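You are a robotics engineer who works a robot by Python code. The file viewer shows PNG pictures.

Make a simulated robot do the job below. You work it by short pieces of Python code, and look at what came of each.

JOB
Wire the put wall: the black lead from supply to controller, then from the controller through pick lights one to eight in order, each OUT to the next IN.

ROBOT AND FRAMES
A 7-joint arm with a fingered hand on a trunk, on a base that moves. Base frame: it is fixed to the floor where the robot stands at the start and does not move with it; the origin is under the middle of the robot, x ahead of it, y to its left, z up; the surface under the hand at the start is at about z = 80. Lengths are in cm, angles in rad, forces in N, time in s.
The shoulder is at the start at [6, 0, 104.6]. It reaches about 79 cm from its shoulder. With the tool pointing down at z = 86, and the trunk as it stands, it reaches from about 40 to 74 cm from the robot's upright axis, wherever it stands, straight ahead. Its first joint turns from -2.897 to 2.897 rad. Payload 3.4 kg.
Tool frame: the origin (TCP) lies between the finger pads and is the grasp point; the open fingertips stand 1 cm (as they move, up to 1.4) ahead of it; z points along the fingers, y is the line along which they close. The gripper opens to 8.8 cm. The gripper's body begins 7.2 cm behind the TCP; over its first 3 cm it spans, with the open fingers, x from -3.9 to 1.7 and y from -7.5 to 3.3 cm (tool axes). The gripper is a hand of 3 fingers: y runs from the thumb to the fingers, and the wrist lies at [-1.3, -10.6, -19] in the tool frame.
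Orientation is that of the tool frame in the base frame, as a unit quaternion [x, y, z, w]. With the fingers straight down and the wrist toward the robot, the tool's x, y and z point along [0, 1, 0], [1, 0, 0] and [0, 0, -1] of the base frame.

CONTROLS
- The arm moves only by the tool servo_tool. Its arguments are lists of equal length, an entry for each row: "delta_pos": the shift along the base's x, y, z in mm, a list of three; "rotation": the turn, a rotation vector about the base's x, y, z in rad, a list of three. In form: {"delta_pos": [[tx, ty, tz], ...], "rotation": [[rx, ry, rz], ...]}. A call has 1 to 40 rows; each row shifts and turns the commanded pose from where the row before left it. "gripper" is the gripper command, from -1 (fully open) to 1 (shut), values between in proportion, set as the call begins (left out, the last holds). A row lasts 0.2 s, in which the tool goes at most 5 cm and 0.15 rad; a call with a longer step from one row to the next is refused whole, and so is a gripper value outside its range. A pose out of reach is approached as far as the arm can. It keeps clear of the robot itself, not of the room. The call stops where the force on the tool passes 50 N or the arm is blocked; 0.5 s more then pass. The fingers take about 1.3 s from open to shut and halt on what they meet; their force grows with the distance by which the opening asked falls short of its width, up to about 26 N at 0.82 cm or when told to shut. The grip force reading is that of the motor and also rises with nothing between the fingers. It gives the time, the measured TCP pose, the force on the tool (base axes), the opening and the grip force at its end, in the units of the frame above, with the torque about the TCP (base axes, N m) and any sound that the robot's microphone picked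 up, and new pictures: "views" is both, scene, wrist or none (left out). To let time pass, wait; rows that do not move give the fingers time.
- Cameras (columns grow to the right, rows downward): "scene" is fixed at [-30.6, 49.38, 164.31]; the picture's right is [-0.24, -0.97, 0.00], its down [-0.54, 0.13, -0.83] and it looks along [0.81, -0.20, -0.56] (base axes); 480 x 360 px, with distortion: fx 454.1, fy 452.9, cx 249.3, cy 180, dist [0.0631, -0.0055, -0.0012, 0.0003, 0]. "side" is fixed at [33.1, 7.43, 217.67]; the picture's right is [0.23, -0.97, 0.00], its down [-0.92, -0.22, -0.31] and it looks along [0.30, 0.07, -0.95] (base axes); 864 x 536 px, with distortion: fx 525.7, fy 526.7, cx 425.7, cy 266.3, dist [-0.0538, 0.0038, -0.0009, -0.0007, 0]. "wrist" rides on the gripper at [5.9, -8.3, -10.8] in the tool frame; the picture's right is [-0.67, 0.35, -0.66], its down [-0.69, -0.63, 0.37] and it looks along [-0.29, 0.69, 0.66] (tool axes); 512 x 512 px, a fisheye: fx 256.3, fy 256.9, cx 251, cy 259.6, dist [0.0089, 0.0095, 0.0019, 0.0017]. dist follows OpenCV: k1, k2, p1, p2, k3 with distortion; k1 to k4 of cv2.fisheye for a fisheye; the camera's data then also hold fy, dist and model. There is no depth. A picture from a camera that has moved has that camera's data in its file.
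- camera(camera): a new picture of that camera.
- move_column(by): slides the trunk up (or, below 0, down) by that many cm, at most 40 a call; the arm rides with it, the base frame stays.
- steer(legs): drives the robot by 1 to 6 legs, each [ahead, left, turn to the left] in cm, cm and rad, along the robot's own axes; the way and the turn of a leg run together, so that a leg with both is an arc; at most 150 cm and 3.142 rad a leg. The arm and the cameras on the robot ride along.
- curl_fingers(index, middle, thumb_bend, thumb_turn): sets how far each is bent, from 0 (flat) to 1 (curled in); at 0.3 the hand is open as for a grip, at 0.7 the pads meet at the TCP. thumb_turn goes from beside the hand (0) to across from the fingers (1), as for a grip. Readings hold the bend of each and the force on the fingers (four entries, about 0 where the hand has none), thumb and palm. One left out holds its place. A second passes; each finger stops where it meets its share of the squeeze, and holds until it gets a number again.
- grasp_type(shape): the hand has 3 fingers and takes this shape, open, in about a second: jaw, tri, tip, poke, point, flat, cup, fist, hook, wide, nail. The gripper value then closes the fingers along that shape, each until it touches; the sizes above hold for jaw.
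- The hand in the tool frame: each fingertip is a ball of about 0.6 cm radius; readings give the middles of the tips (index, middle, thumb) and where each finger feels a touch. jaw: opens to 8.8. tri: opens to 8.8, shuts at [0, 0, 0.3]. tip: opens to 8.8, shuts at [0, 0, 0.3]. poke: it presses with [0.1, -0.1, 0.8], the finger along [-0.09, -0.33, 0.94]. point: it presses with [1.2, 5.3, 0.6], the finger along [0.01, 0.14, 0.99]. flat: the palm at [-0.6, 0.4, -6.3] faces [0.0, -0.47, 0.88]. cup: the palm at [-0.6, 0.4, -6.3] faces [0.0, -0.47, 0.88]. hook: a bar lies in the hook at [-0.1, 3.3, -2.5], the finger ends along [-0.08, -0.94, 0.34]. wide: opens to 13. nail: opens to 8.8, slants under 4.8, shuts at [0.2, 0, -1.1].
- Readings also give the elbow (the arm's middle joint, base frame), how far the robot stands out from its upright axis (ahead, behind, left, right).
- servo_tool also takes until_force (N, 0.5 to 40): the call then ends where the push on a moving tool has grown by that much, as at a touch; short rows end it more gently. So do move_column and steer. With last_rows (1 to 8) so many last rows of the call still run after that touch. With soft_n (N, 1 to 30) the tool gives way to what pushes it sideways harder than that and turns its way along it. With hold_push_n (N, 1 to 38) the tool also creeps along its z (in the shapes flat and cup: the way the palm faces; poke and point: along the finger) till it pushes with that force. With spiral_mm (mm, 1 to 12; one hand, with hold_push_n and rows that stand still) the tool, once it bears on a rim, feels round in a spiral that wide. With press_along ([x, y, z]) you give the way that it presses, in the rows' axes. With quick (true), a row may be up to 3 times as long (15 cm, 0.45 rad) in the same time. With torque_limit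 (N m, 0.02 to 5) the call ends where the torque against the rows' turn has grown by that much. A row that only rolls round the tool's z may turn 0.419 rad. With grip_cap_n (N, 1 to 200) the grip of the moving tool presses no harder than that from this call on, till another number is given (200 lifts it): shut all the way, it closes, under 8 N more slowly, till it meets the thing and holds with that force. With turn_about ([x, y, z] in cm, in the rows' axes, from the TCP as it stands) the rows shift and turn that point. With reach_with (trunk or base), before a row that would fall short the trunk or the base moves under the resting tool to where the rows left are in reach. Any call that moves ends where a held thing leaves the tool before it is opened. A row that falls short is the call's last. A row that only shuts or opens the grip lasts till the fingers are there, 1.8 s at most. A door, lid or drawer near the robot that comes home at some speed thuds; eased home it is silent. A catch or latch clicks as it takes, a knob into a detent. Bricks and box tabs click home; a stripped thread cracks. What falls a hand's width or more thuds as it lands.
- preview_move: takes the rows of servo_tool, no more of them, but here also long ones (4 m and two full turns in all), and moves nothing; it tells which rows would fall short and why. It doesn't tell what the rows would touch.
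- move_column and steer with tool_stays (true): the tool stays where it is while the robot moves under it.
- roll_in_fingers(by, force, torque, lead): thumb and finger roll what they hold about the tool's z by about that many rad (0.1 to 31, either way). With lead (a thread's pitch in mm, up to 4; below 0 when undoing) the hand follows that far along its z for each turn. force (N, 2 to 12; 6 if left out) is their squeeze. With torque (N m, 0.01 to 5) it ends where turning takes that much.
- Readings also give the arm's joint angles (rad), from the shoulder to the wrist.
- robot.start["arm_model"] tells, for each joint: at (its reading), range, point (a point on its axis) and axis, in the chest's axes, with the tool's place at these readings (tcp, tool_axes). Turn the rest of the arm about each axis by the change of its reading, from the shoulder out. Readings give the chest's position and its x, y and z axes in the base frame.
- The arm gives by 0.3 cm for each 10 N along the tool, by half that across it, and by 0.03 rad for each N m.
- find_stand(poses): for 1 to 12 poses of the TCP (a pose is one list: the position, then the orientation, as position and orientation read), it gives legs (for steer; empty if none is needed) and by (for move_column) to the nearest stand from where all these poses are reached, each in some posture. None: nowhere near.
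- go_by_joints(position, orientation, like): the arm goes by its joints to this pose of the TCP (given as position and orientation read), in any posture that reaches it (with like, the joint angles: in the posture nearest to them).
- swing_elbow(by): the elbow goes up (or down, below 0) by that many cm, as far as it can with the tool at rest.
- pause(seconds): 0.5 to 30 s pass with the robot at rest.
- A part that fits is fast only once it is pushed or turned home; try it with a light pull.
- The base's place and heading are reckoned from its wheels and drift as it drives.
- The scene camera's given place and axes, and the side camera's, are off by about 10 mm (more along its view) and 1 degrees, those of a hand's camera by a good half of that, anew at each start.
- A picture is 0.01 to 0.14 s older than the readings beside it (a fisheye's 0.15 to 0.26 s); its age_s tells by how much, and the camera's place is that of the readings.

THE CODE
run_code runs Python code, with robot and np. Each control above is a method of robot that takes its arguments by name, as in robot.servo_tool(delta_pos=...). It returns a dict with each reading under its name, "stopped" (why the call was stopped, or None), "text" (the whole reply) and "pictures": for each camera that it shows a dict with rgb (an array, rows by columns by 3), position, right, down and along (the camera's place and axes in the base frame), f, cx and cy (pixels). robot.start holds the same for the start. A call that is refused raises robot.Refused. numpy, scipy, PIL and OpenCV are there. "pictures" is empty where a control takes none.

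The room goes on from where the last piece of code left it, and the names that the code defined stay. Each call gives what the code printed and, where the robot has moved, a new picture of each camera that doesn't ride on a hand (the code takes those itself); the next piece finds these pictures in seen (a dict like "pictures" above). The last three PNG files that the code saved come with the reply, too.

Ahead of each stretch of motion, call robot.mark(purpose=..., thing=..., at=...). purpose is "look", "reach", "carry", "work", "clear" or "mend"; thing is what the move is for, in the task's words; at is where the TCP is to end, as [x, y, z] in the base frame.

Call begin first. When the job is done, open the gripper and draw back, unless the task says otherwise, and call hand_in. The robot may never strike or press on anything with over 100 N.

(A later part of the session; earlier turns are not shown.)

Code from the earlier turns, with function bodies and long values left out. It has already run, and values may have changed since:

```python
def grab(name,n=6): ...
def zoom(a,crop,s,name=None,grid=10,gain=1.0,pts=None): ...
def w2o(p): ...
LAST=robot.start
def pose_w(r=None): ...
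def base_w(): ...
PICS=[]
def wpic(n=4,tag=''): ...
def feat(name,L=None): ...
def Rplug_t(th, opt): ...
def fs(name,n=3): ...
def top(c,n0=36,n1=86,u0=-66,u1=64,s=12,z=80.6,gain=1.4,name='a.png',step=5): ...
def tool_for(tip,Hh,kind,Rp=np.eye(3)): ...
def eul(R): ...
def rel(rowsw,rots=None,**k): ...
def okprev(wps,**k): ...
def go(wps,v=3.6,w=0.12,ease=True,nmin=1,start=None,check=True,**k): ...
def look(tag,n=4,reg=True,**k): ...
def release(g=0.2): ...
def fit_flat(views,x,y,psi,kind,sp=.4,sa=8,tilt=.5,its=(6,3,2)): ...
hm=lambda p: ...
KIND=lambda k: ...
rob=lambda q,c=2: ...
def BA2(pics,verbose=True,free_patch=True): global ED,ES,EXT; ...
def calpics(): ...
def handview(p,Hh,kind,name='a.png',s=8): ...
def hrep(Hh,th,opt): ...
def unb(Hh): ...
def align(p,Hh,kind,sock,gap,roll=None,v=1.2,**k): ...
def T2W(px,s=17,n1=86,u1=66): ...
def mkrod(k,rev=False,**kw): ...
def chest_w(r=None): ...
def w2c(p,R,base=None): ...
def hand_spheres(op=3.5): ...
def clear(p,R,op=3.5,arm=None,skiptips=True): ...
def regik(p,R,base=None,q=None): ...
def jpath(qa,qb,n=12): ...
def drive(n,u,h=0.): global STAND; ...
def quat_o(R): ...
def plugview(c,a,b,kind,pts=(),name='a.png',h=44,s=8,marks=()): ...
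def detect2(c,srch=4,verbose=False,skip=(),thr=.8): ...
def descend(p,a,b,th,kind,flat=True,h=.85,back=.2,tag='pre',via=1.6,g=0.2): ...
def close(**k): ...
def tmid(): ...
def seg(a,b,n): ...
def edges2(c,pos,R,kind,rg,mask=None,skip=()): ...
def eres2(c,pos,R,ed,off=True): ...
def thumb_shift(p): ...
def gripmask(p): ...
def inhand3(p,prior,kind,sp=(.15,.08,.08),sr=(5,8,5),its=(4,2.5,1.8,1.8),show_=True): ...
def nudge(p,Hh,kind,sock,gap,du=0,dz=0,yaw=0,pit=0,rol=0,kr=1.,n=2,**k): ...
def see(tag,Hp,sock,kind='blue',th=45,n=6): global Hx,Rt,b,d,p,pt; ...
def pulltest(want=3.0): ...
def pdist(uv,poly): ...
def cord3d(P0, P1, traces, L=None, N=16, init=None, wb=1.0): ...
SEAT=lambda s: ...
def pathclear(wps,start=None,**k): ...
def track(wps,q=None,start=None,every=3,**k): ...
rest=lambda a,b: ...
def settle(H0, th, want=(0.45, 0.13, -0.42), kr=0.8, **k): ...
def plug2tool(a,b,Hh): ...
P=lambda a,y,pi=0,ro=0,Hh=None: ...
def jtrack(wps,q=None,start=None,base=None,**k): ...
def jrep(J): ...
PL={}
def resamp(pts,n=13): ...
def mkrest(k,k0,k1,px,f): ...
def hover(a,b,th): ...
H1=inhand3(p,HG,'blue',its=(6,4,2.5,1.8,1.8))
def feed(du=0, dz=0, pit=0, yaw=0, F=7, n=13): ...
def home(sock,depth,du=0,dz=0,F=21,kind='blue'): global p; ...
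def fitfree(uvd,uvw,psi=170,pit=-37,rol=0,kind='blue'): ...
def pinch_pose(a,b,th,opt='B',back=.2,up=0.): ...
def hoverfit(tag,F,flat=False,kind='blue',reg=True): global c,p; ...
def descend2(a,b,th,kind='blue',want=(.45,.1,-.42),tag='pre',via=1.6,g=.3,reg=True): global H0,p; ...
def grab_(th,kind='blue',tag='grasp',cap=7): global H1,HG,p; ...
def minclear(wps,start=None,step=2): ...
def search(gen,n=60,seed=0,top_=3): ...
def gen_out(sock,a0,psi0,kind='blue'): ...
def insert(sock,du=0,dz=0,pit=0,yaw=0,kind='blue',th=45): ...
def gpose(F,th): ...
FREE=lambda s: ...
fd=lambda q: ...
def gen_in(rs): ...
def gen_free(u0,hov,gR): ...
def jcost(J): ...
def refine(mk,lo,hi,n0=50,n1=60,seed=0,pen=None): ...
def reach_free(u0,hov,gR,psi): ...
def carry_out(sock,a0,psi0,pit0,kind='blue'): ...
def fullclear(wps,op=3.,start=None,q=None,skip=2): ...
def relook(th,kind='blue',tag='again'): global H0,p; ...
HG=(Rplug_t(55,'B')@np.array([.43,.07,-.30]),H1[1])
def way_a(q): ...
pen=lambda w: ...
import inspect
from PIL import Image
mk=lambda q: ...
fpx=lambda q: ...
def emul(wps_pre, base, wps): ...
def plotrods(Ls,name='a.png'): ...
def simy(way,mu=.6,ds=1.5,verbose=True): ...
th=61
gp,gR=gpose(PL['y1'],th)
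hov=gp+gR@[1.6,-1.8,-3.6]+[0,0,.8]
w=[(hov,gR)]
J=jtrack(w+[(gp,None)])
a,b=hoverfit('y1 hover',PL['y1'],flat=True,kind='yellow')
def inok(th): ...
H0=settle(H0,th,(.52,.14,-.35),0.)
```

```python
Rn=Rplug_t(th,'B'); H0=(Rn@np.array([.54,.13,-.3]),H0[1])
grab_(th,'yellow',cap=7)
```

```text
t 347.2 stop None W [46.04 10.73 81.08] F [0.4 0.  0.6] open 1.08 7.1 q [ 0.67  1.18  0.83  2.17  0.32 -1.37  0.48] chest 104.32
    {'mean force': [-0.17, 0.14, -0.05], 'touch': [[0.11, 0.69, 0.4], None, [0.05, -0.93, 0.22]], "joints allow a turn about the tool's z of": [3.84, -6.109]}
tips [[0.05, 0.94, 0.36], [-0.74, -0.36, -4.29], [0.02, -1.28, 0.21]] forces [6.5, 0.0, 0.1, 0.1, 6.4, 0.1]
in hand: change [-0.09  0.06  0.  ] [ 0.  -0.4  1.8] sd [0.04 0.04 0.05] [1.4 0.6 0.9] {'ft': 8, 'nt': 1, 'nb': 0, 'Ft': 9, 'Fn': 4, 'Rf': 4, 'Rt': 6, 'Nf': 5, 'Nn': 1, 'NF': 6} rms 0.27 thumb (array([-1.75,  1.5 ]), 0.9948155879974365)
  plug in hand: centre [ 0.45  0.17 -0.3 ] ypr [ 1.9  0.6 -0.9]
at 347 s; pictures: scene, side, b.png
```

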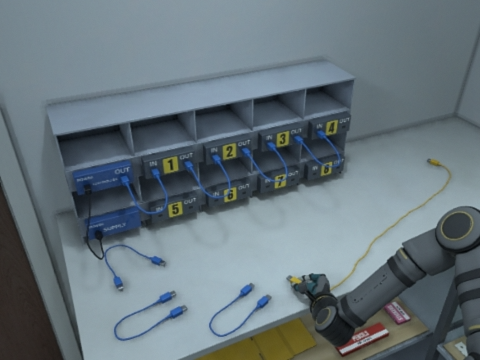

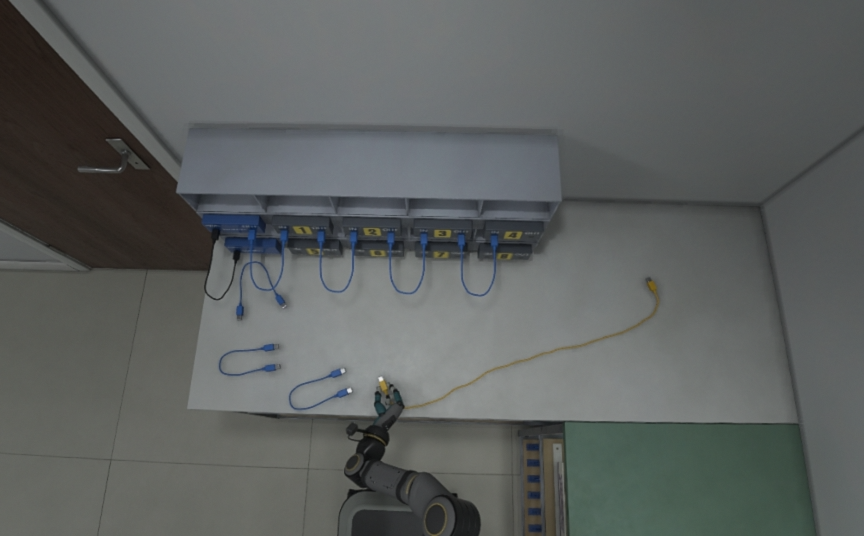

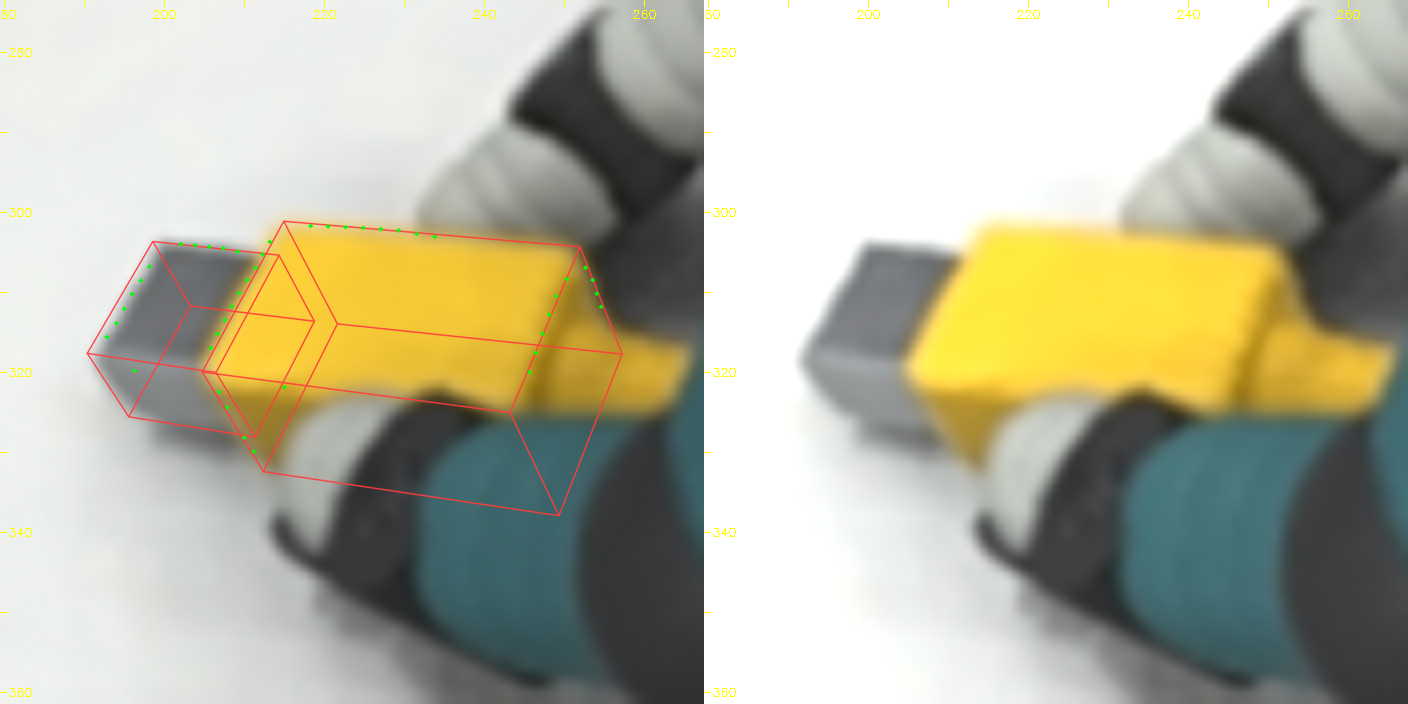

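```python
pt,Rt=pose_w(); a0=pt+Rt@H1[0]; e0=eul(Rt@H1[1]); print(a0,e0,base_w())
for tgt in ([37,42,99],[37,46,100]):
  for mu in (.4,.9):
    way=[([46,13,86],28),([42,28,95],42),(tgt,52),(list(np.array(tgt)+[20.7,7,0]),52)]
    rd,out=simy(way,mu=mu,verbose=False); print(tgt,mu,[o[-1].round(1) for o in out[2:]],rd.free()[1].round(0))
mk=lambda q:[P(a0+[.2,1.2,4.],e0[0]+3,3),P([q[0],q[1],q[2]],q[3],q[4]),P([37,44,99.5],q[5],q[6])]
out=refine(mk,[41,22,90,25,0,40,0],[48,32,97,50,15,65,15],n0=25,n1=25)
wps=out[0][1]; print(fullclear(wps,1.5),okprev(wps))
```

```text
[46.402 11.046 80.782] [22.568  0.3   -0.738] (np.float64(-8.471249187295825), np.float64(8.310627216379519), np.float64(-0.01283395382120378))
[37, 42, 99] 0.4 [array([ 63.6, -35.5,  80.7]), array([ 62.9, -33.3,  80.7])] [-46.   0.  -0.]
[37, 42, 99] 0.9 [array([ 64.2, -37.1,  80.7]), array([ 63.6, -35.1,  80.7])] [-61.   0.  -0.]
[37, 46, 100] 0.4 [array([ 62.2, -31.6,  80.7]), array([ 61.5, -29.1,  80.7])] [-48.   0.  -0.]
[37, 46, 100] 0.9 [array([ 62.9, -33.3,  80.7]), array([ 62.3, -30.9,  80.7])] [-61.   0.  -0.]
2.23 [48. 26. 94. 39. 11. 63. 14.]
n 14 len 0.91 vmax 0.06 lim 0.31 err 0.0 q [ 0.3   0.97  1.32  2.21  0.47 -1.23  0.34] elbow z min 9.0
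    {'hard': 4.3}
2.24 [48. 27. 92. 40.  9. 63. 14.]
n 14 len 0.91 vmax 0.07 lim 0.31 err 0.0 q [ 0.3   0.97  1.32  2.21  0.47 -1.23  0.33] elbow z min 9.0
    {'hard': 4.4}
14 rows: every row is in reach
fingertips at the last pose, as now bent (base frame): [[28.6, 50.8, 99.7], [26.0, 46.6, 100.2], [26.3, 51.3, 99.7]]
{'hard': ((4.3, 7, 't'), 2)} True
at 347 s; pictures: scene, side
```

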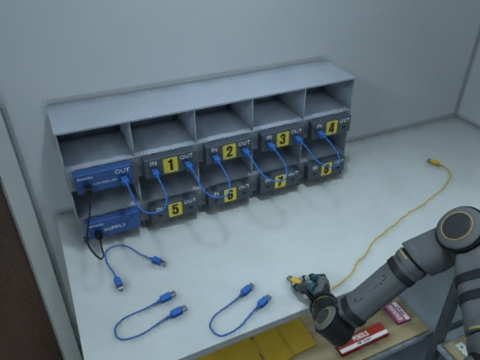

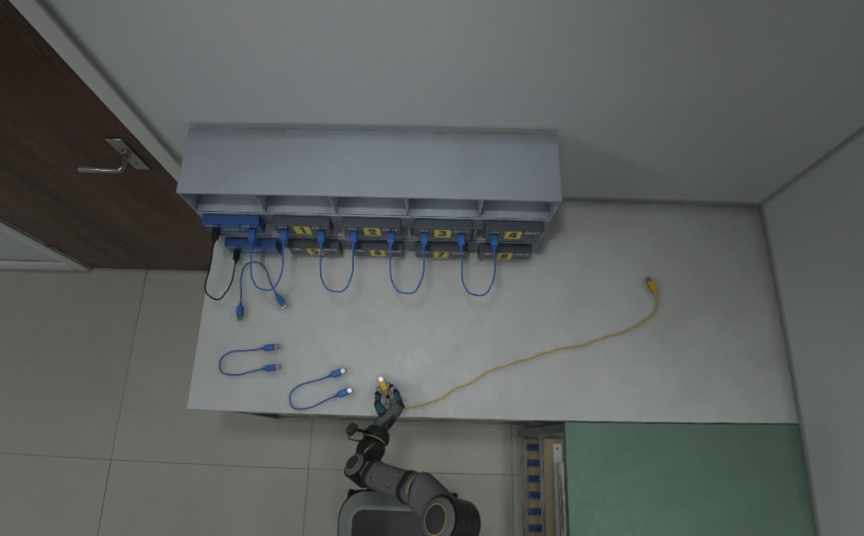

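```python
wps=[P(a0+[.2,1.2,4.],e0[0]+3,3),P([46.5,27,93],39,10),P([37,47,100],61,13)]
jrep(jtrack(wps))
robot.mark(purpose='carry',thing='yellow lead, drawn left to bring its far plug within reach',at=[float(v) for v in w2o(wps[-1][0])])
go(wps,v=2.6,grip_cap_n=14)
p=look('y1 drawn',n=6); Hx=inhand3(p,(HG[0],H1[1]),'yellow',sp=(.2,.08,.08)); hrep(Hx,th,'B'); handview(p,Hx,'yellow','b.png')
cs=fs('side'); top(cs,30,86,-70,64,s=12)
```

```text
n 15 len 1.02 vmax 0.06 lim 0.29 err 0.0 q [ 0.17  1.    1.31  2.1   0.55 -1.28  0.27] elbow z min 9.0
t 351.6 stop None W [ 36.93  46.36 100.15] F [-0.1 -0.6 -0.1] open 1.0 14.4 q [ 0.17  1.    1.31  2.1   0.54 -1.28  0.28] chest 104.47
    {'touch': [[0.19, 0.73, 0.25], None, [0.27, -0.9, 0.19]], "joints allow a turn about the tool's z of": [4.014, -5.76]}
   err [ 0.04 -0.12 -0.04] [0.16 0.13 0.24]
stand 5 [0.203 0.277 0.866] change [-0.002  0.002  0.14 ] sd [0.001 0.056 0.084] cost 38.9
   y1 drawn [-0.079 -0.017  0.02   0.001 -0.001  0.   ] {'L1': 0.0, 'i1': 0.1, 'o1': 0.2, 'L2': 0.1, 'i2': 0.1, 'o2': 0.2, 'i3': 0.2, 'o3': 0.1, 'i4': 0.1, 'o4': 0.2, 'O4': 0.0, 'L5': 0.0, 'i5': 0.1, 'o5': 0.2, 'I5': 0.1, 'O5': 0.1, 'L6': 0.0, 'i6': 0.1, 'o6': 0.2, 'I6': 0.1, 'O6': 0.1, 'L7': 0.0, 'i7': 0.1, 'o7': 0.1, 'I7': 0.1, 'O7': 0.1, 'L8': 0.1, 'i8': 0.2, 'o8': 0.2, 'I8': 0.1, 'O8': 0.1, 'pC': 0.4, 'cC': 0.2, 'oC': 0.1, 'pS': 0.3}
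in hand: change [ 0.11 -0.04  0.16] [ 2.4 -9.8  1.4] sd [0.03 0.04 0.04] [1.4 2.  1.6] {'ft': 8, 'nt': 1, 'nb': 0, 'Ft': 7, 'Fn': 5, 'Rf': 4, 'Rt': 0, 'Nf': 6, 'Nn': 6, 'NF': 0} rms 0.22 thumb (array([-5., -4.]), 0.9763030409812927)
  plug in hand: centre [ 0.65  0.08 -0.14] ypr [ 3.3 10.4  1.3]
at 354 s; pictures: scene, side, b.png, a.png
```

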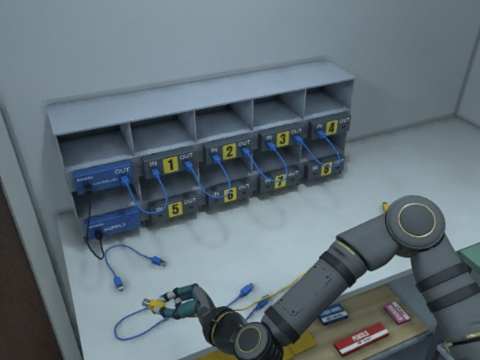

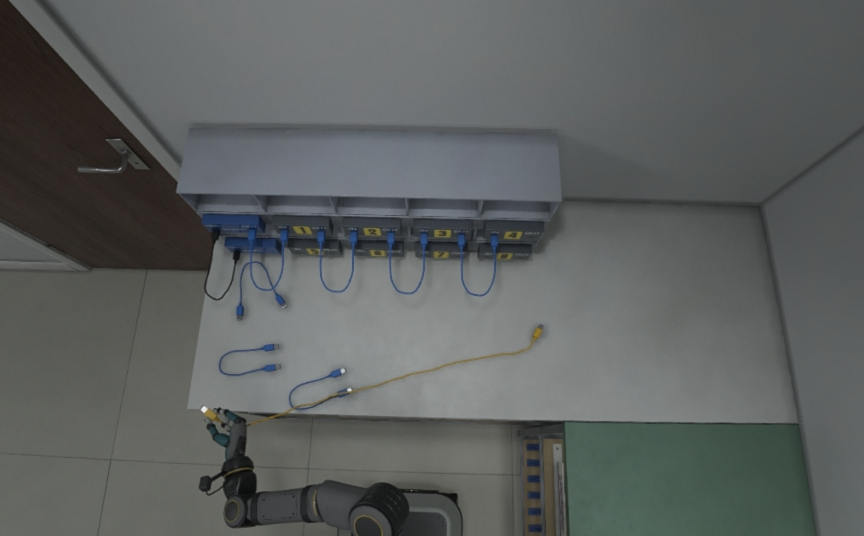

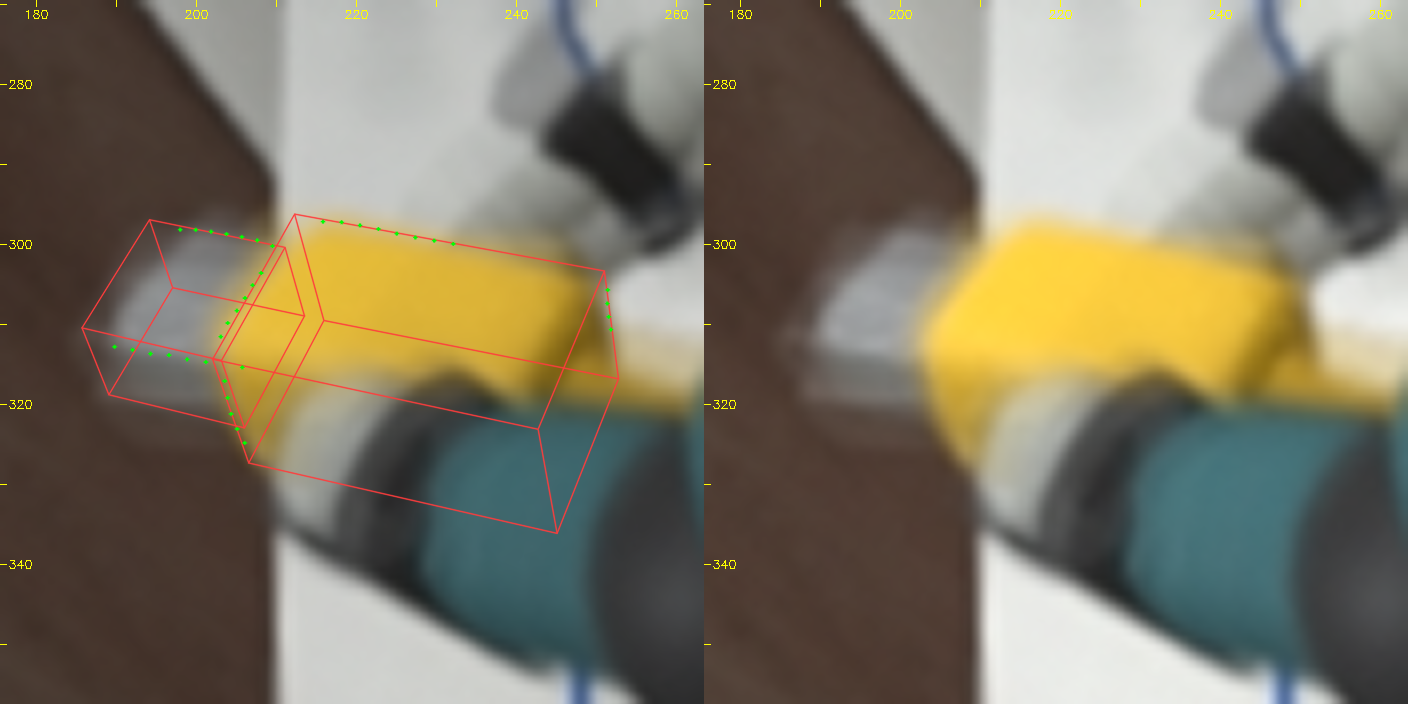

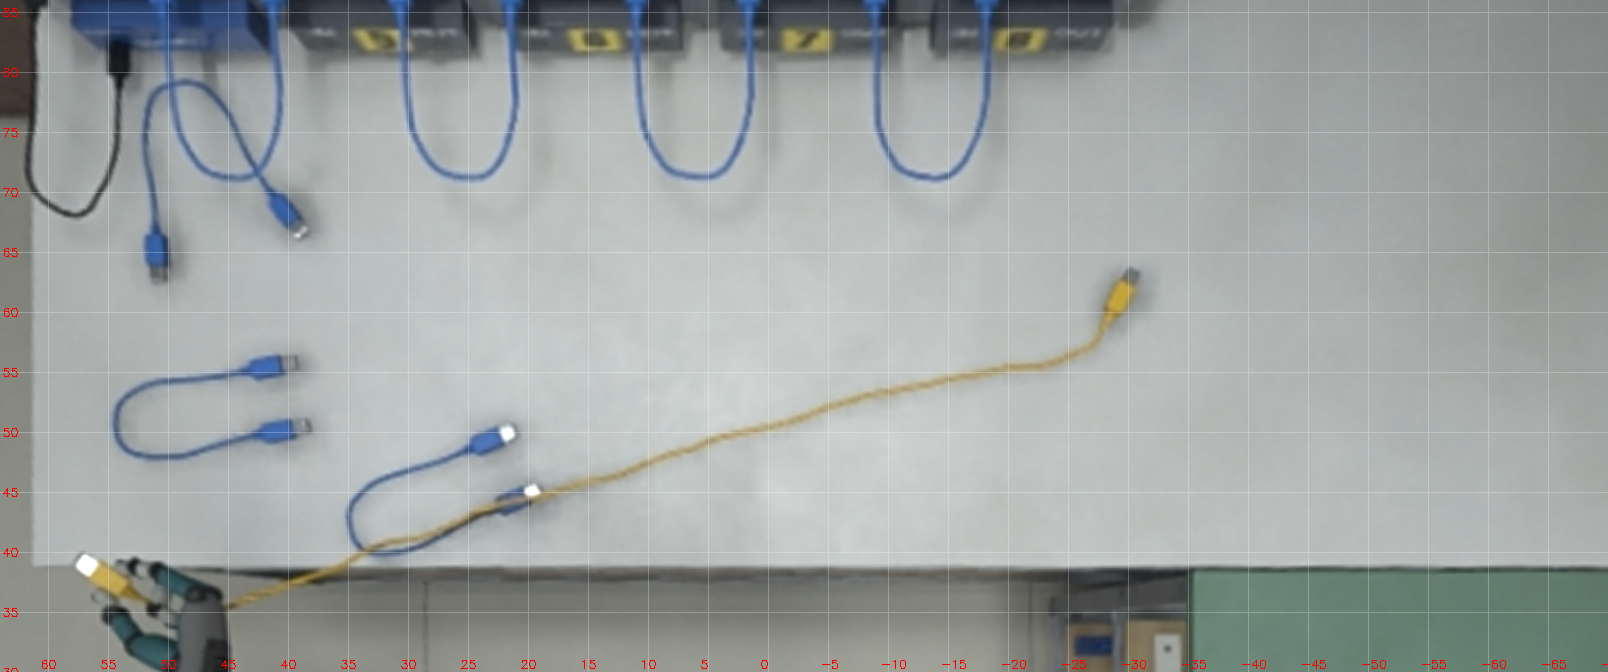

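```python
p=look('y1 drawn2',n=3,reg=False); Hx=inhand3(p,Hx,'yellow',sp=(.2,.15,.15),its=(6,4,2.5,1.8,1.8)); hrep(Hx,th,'B'); handview(p,Hx,'yellow','b.png')
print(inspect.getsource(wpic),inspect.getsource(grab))
r=robot.camera(camera='wrist'); print(r['text'][:900])
Image.fromarray(np.hstack([zoom(r['pictures']['wrist']['rgb'],(160,240,320,400),6),zoom(PICS[-3]['flt'],(160,240,320,400),6)])).save('a.png')
```

```text
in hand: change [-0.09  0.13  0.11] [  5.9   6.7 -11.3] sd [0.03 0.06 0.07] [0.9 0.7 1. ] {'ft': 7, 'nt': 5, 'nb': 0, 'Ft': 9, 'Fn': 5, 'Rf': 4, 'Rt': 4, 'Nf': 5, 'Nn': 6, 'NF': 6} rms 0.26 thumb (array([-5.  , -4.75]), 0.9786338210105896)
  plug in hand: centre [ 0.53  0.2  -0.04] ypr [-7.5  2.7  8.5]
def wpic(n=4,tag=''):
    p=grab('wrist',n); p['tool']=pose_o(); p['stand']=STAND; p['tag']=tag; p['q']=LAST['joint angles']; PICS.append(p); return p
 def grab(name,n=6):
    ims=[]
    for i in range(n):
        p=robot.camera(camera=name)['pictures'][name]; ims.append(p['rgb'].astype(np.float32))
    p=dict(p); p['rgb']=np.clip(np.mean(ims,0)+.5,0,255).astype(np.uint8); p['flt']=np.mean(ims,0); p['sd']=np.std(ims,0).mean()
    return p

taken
at 354 s; pictures: b.png, a.png
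```

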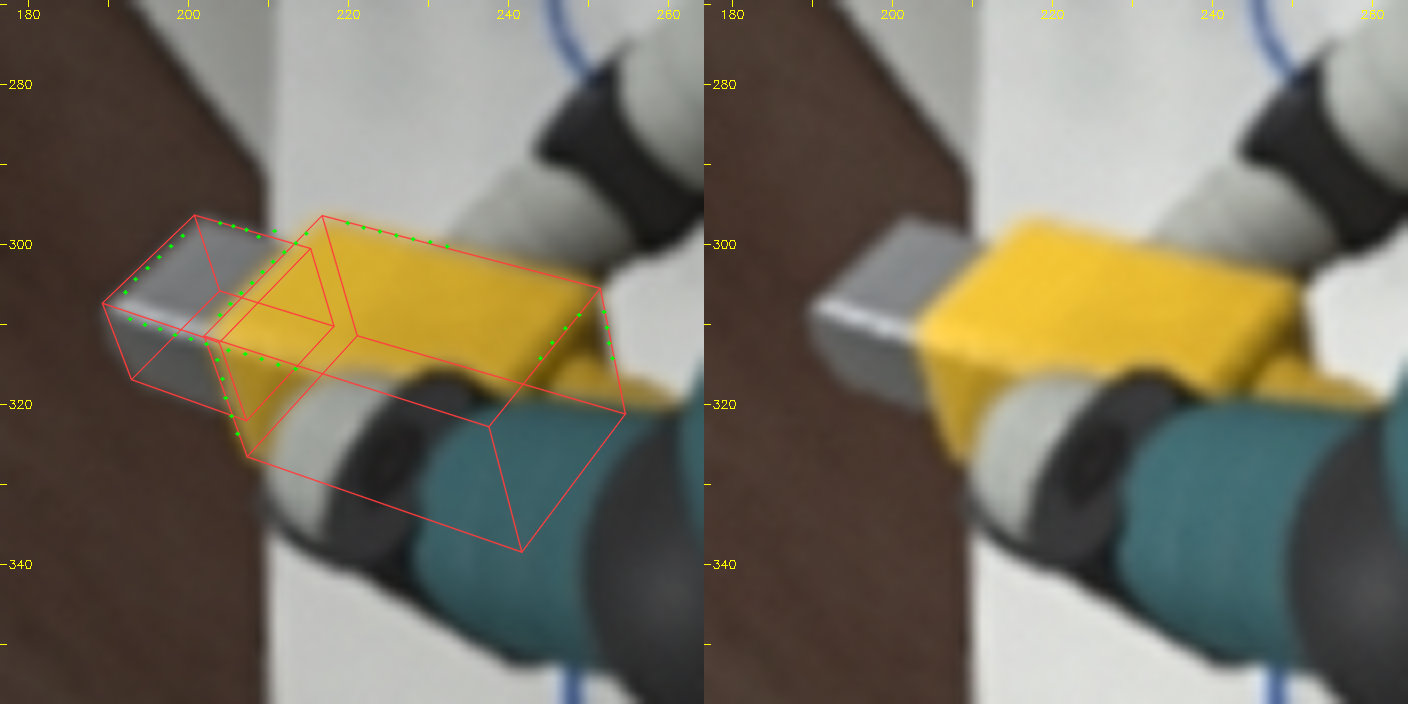

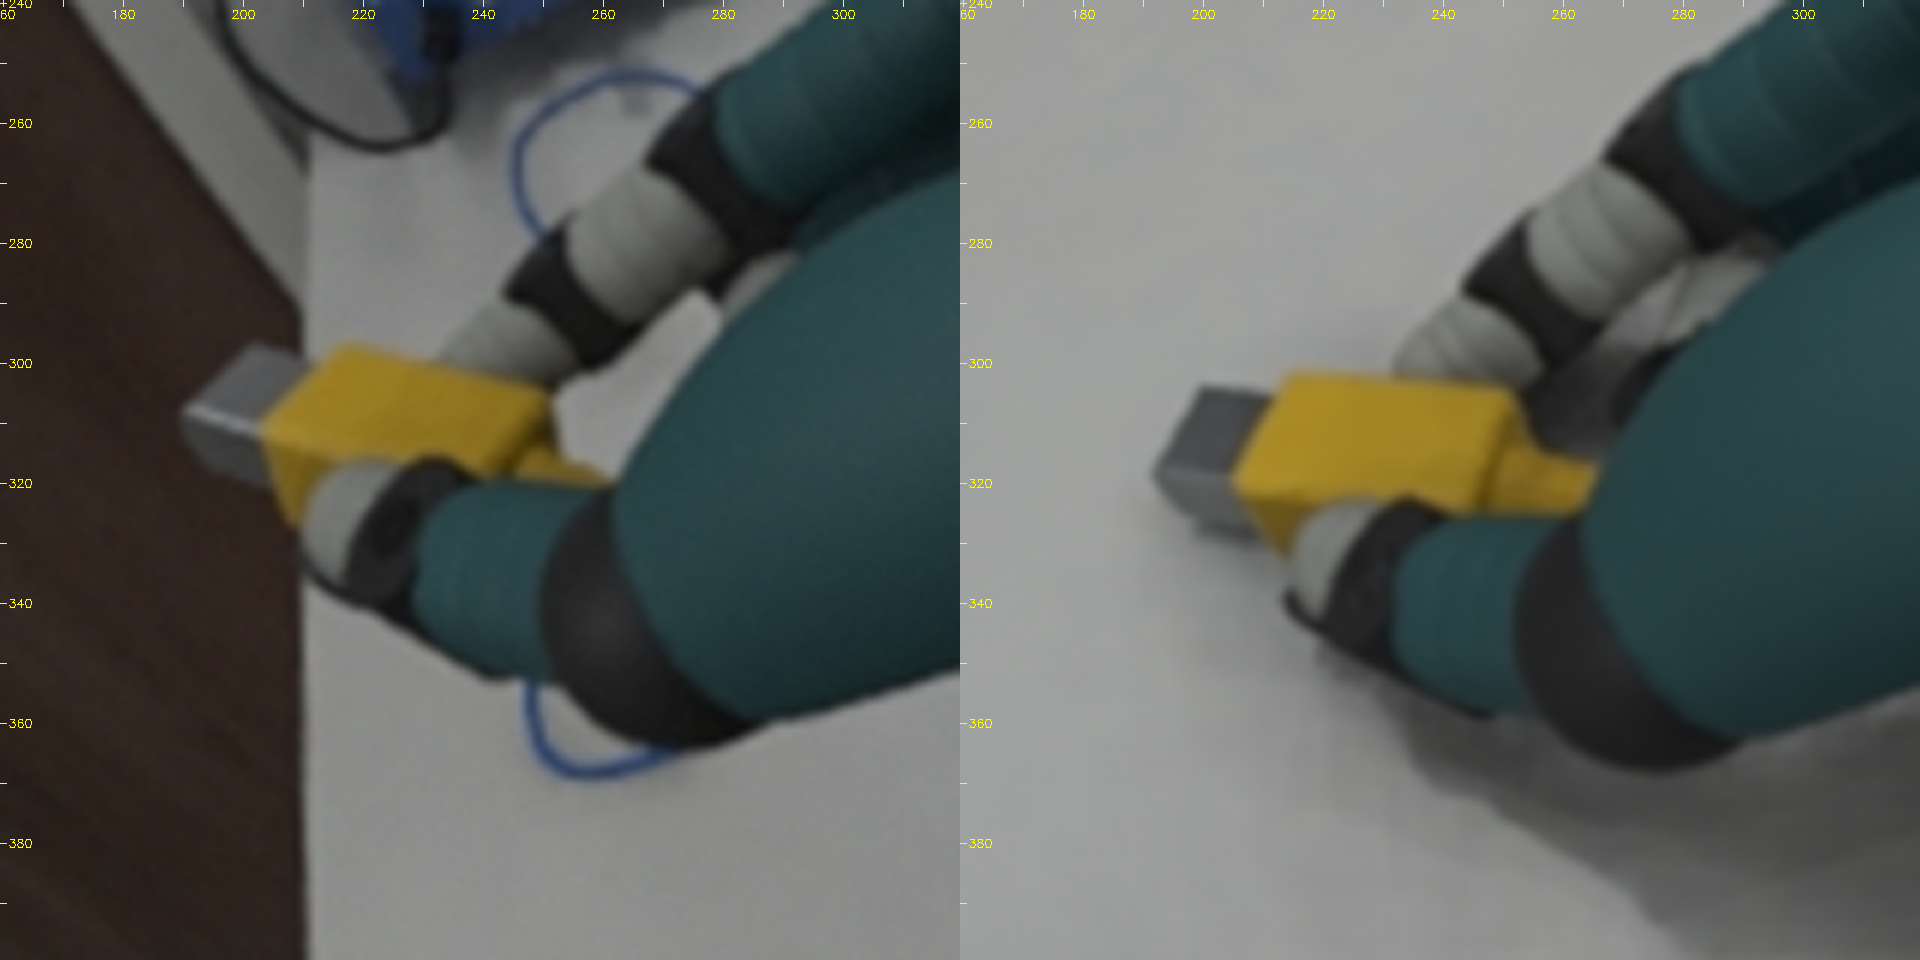

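```python
r=rel([[0,0,0]],grip_cap_n=7); print(r['fingertips'],r['finger forces'])
p=look('y1 eased',n=3,reg=False); Hx=inhand3(p,Hx,'yellow',sp=(.2,.15,.15),sr=(8,8,8),its=(6,4,2.5,1.8,1.8)); hrep(Hx,th,'B'); handview(p,Hx,'yellow','b.png')
```

```text
t 355.7 stop None W [ 36.83  46.31 100.13] F [ 0.2 -0.2  0.9] open 0.88 6.8 q [ 0.18  1.    1.31  2.1   0.54 -1.28  0.28] chest 104.47
    {'mean force': [0.13, 0.09, -0.13], 'touch': [[-0.01, 0.72, 0.4], None, [-0.07, -0.96, 0.33]], "joints allow a turn about the tool's z of": [4.014, -5.76]}
[[-0.06, 0.92, 0.39], [-0.73, -0.19, -4.91], [-0.05, -1.34, 0.28]] [6.8, 0.0, 0.0, 0.0, 6.8, 0.1]
in hand: change [-0.15  0.02 -0.14] [-9.8  2.8  6.6] sd [0.06 0.06 0.06] [1.  0.8 0.9] {'ft': 8, 'nt': 5, 'nb': 0, 'Ft': 9, 'Fn': 3, 'Rf': 4, 'Rt': 3, 'Nf': 6, 'Nn': 6, 'NF': 6} rms 0.23 thumb (array([-1.5,  0.5]), 0.982567310333252)
  plug in hand: centre [ 0.4   0.26 -0.18] ypr [-0.7  0.3 -1.5]
at 356 s; pictures: scene, side, b.png
```

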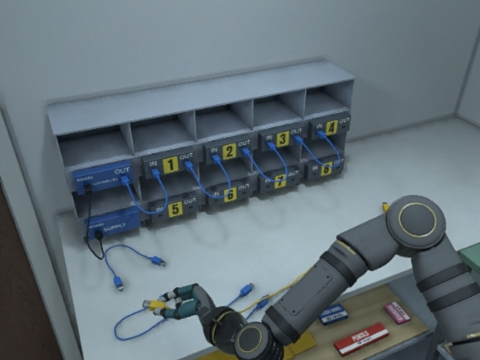

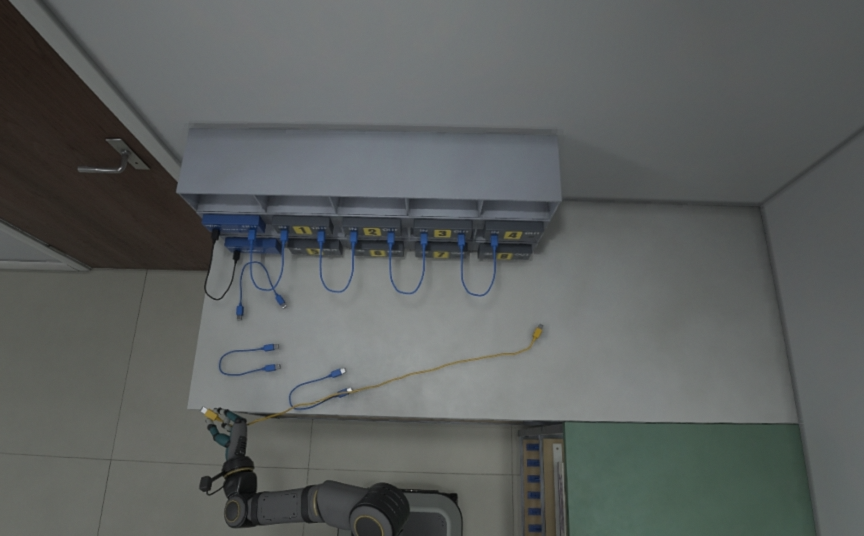

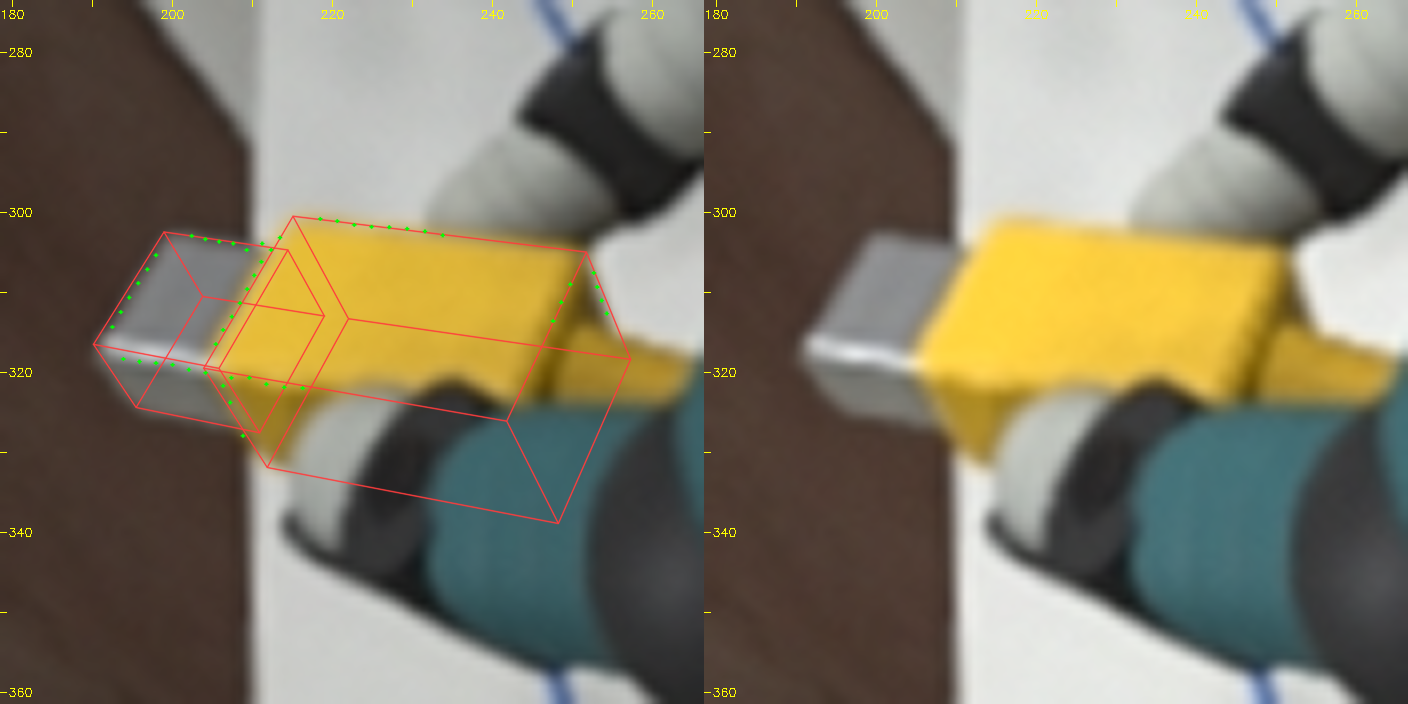

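```python
H1=Hx
pt,Rt=pose_w(); bn,bu,bh=base_w()
print(clear(pt+[12.3-bn,15.5-bu,0],Rt,1.5))
tp,tR=tool_for(feat('I5')-[1.2,0,0],H1,'yellow')
robot.mark(purpose='carry',thing='yellow plug to light five IN',at=[float(v) for v in w2o(tp)])
drive(12.3,15.5,0.)
p=look('stand6',n=4); print(base_w(),pose_w()[0])
Hx=inhand3(p,H1,'yellow',sp=(.2,.1,.1),its=(6,4,2.5,1.8,1.8)); hrep(Hx,th,'B'); handview(p,Hx,'yellow','b.png')
cs=fs('side'); _=top(cs,30,86,-70,64,s=12)
```

```text
{'hard': (18.9, 19, 't')}
leg [20.78  7.46  0.01]
t 357.7 stop None W [ 57.5   53.98 100.13] F [ 0.  -0.3 -0.1] open 0.88 7.3 q [ 0.17  1.    1.31  2.1   0.54 -1.28  0.28] chest 104.44
    {'touch': [[-0.07, 0.64, 0.48], None, [-0.01, -0.95, 0.29]]}
stand 6 [0.201 0.019 0.897] change [-0.002 -0.258  0.031] sd [0.003 0.19  0.159] cost 6.2
   stand6 [ 0.001 -0.    -0.023  0.001 -0.001  0.   ] {'L1': 0.0, 'i1': 0.2, 'o1': 0.1, 'i2': 0.2, 'o2': 0.2, 'L5': 0.1, 'i5': 0.2, 'o5': 0.1, 'O5': 0.2, 'L6': 0.1, 'i6': 0.2, 'o6': 0.2, 'I6': 0.1, 'O6': 0.2, 'i7': 0.2, 'I7': 0.1, 'pC': 0.2, 'cC': 0.5, 'oC': 0.2}
(np.float64(13.125199922954527), np.float64(15.189514439307656), np.float64(0.0031644035262289594)) [ 57.652  53.997 100.13 ]
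in hand: change [-0.    0.01  0.  ] [ 0.1 -1.4  1.1] sd [0.05 0.05 0.06] [1.  0.7 0.8] {'ft': 8, 'nt': 5, 'nb': 0, 'Ft': 9, 'Fn': 5, 'Rf': 1, 'Rt': 5, 'Nf': 5, 'Nn': 6, 'NF': 6} rms 0.25 thumb (array([-1.5,  0.5]), 0.9825267791748047)
  plug in hand: centre [ 0.4   0.26 -0.18] ypr [ 0.5  1.7 -1.4]
at 358 s; pictures: scene, side, b.png, a.png
```

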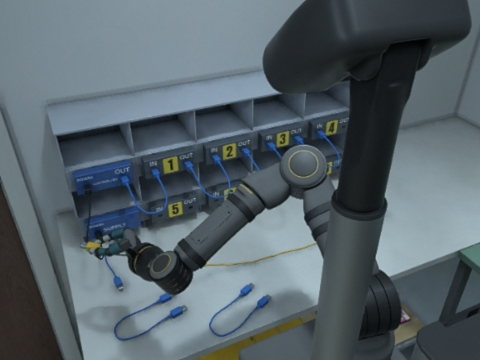

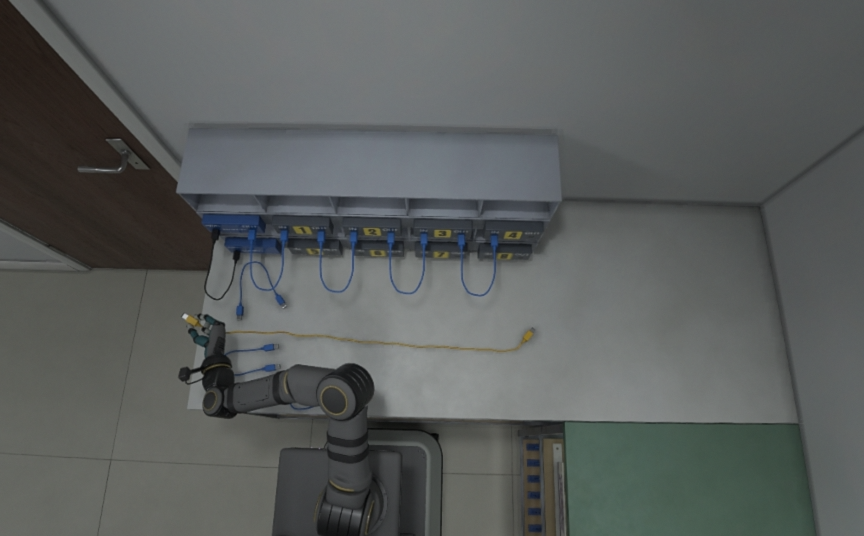

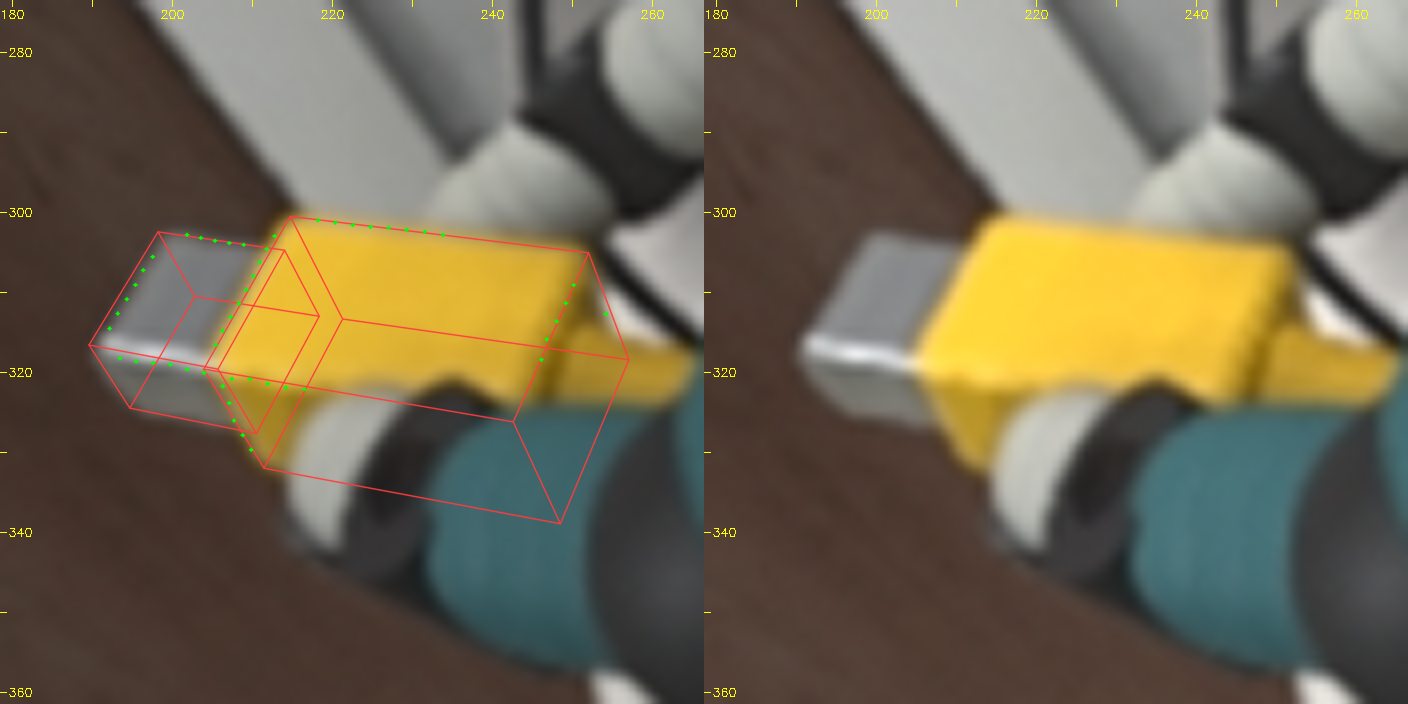

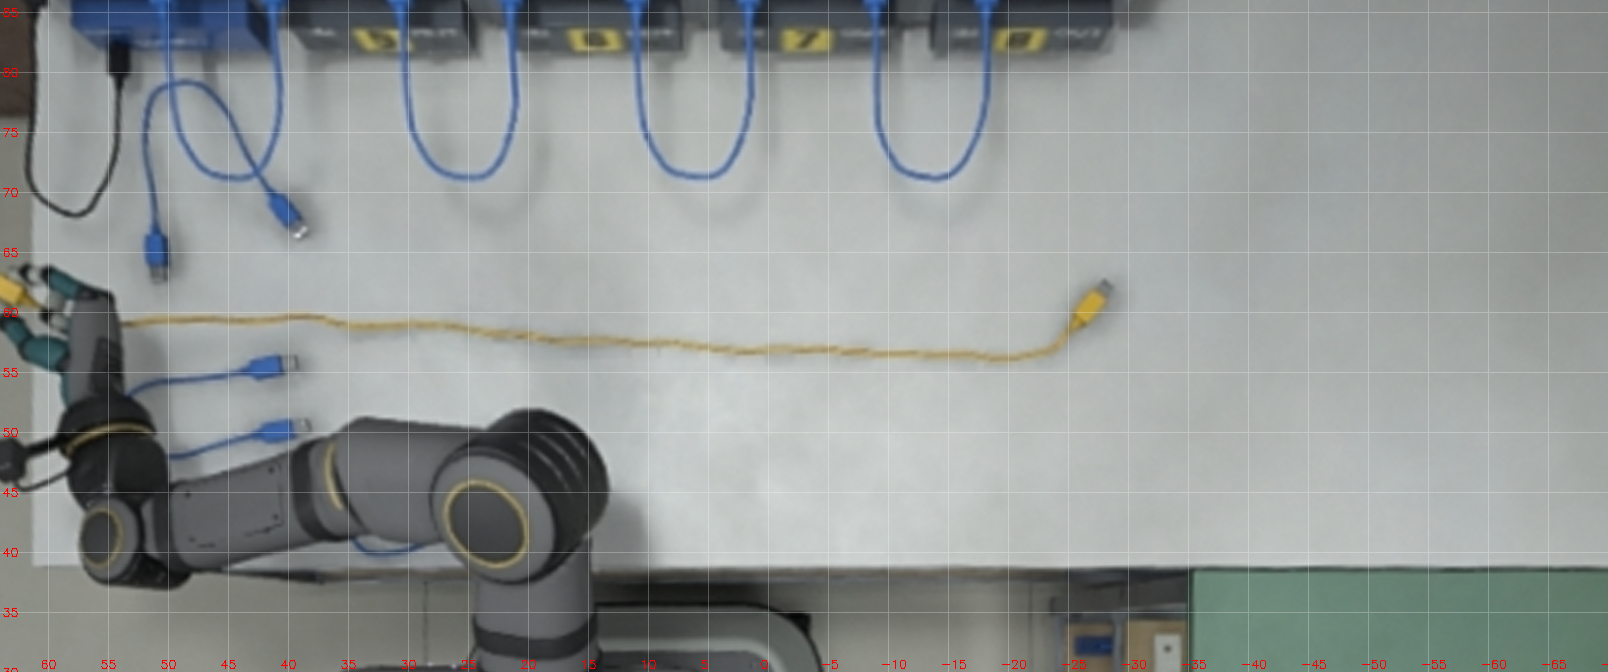

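```python
H1=Hx; pt,Rt=pose_w(); a0=pt+Rt@H1[0]; e0=eul(Rt@H1[1]); print(a0,e0)
S=feat('I5')
def penc(w,want=1.0):
    m=minclear(w,step=1); return sum(2*max(0,want-v) for k,v in m.items())
mk=lambda q:[P([q[0],q[1],q[2]],q[3],q[4]),P([q[5],S[1]+q[6],q[7]],q[8],q[9]),P([73.5,S[1],q[10]],0,q[9]*.6),tool_for(S-[1.2,0,0],H1,'yellow')]
out=refine(mk,[57,40,88,20,0,65,-1,83.5,0,0,84],[63,48,95,45,12,69,2,86,12,8,85.3],n0=30,n1=40,pen=penc)
wps=out[0][1]; q=out[0][2]; print(fullclear(wps,1.5),okprev(wps))
base_way=[([46.6,12.2,84.8],25),([46.5,27,93],39),([37,47,100],61),(list(a0),61)]
Ls=[]
for mu in (.4,.8):
    rd,o=simy(base_way+[(q[:3],q[3]),([q[5],S[1]+q[6],q[7]],q[8]),([79.4,35.3,85.3],0)],mu=mu,verbose=False); Ls+=o[4:]; print(o[3][-1].round(1),rd.free(),o[-1][:,2].max())
plotrods(Ls)
```

```text
[ 57.63   54.499 100.044] [60.455 14.222 -0.039]
4.26 [63. 46. 88. 37.  2. 69.  2. 84. 12.  1. 85.]
n 13 len 1.5 vmax 0.2 lim 0.3 err 0.01 q [-0.11  1.44  1.02  1.14  0.89 -1.62  0.18] elbow z min 2.0
    {'hard': 4.3, 'e': 0.2}
4.28 [61. 48. 89. 37.  1. 69.  2. 85. 12.  0. 85.]
n 13 len 1.54 vmax 0.21 lim 0.31 err 0.01 q [-0.11  1.43  1.01  1.14  0.9  -1.61  0.18] elbow z min 2.0
    {'hard': 4.3, 'e': 0.3}
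13 rows: every row is in reach
fingertips at the last pose, as now bent (base frame): [[68.7, 49.7, 85.2], [63.7, 49.8, 87.4], [68.2, 51.9, 85.4]]
{'hard': ((3.1, 11, '5'), 13), 'e': ((0.1, 22), 13)} True
[ 62.1 -27.9  80.7] (array([ 62.311, -27.653,  80.671]), array([-3.759,  0.13 , -0.014])) 85.3
[ 62.7 -29.5  80.7] (array([ 62.923, -29.269,  80.671]), array([-29.949,   0.12 ,   0.023])) 85.3
at 358 s; pictures: scene, side, a.png
```

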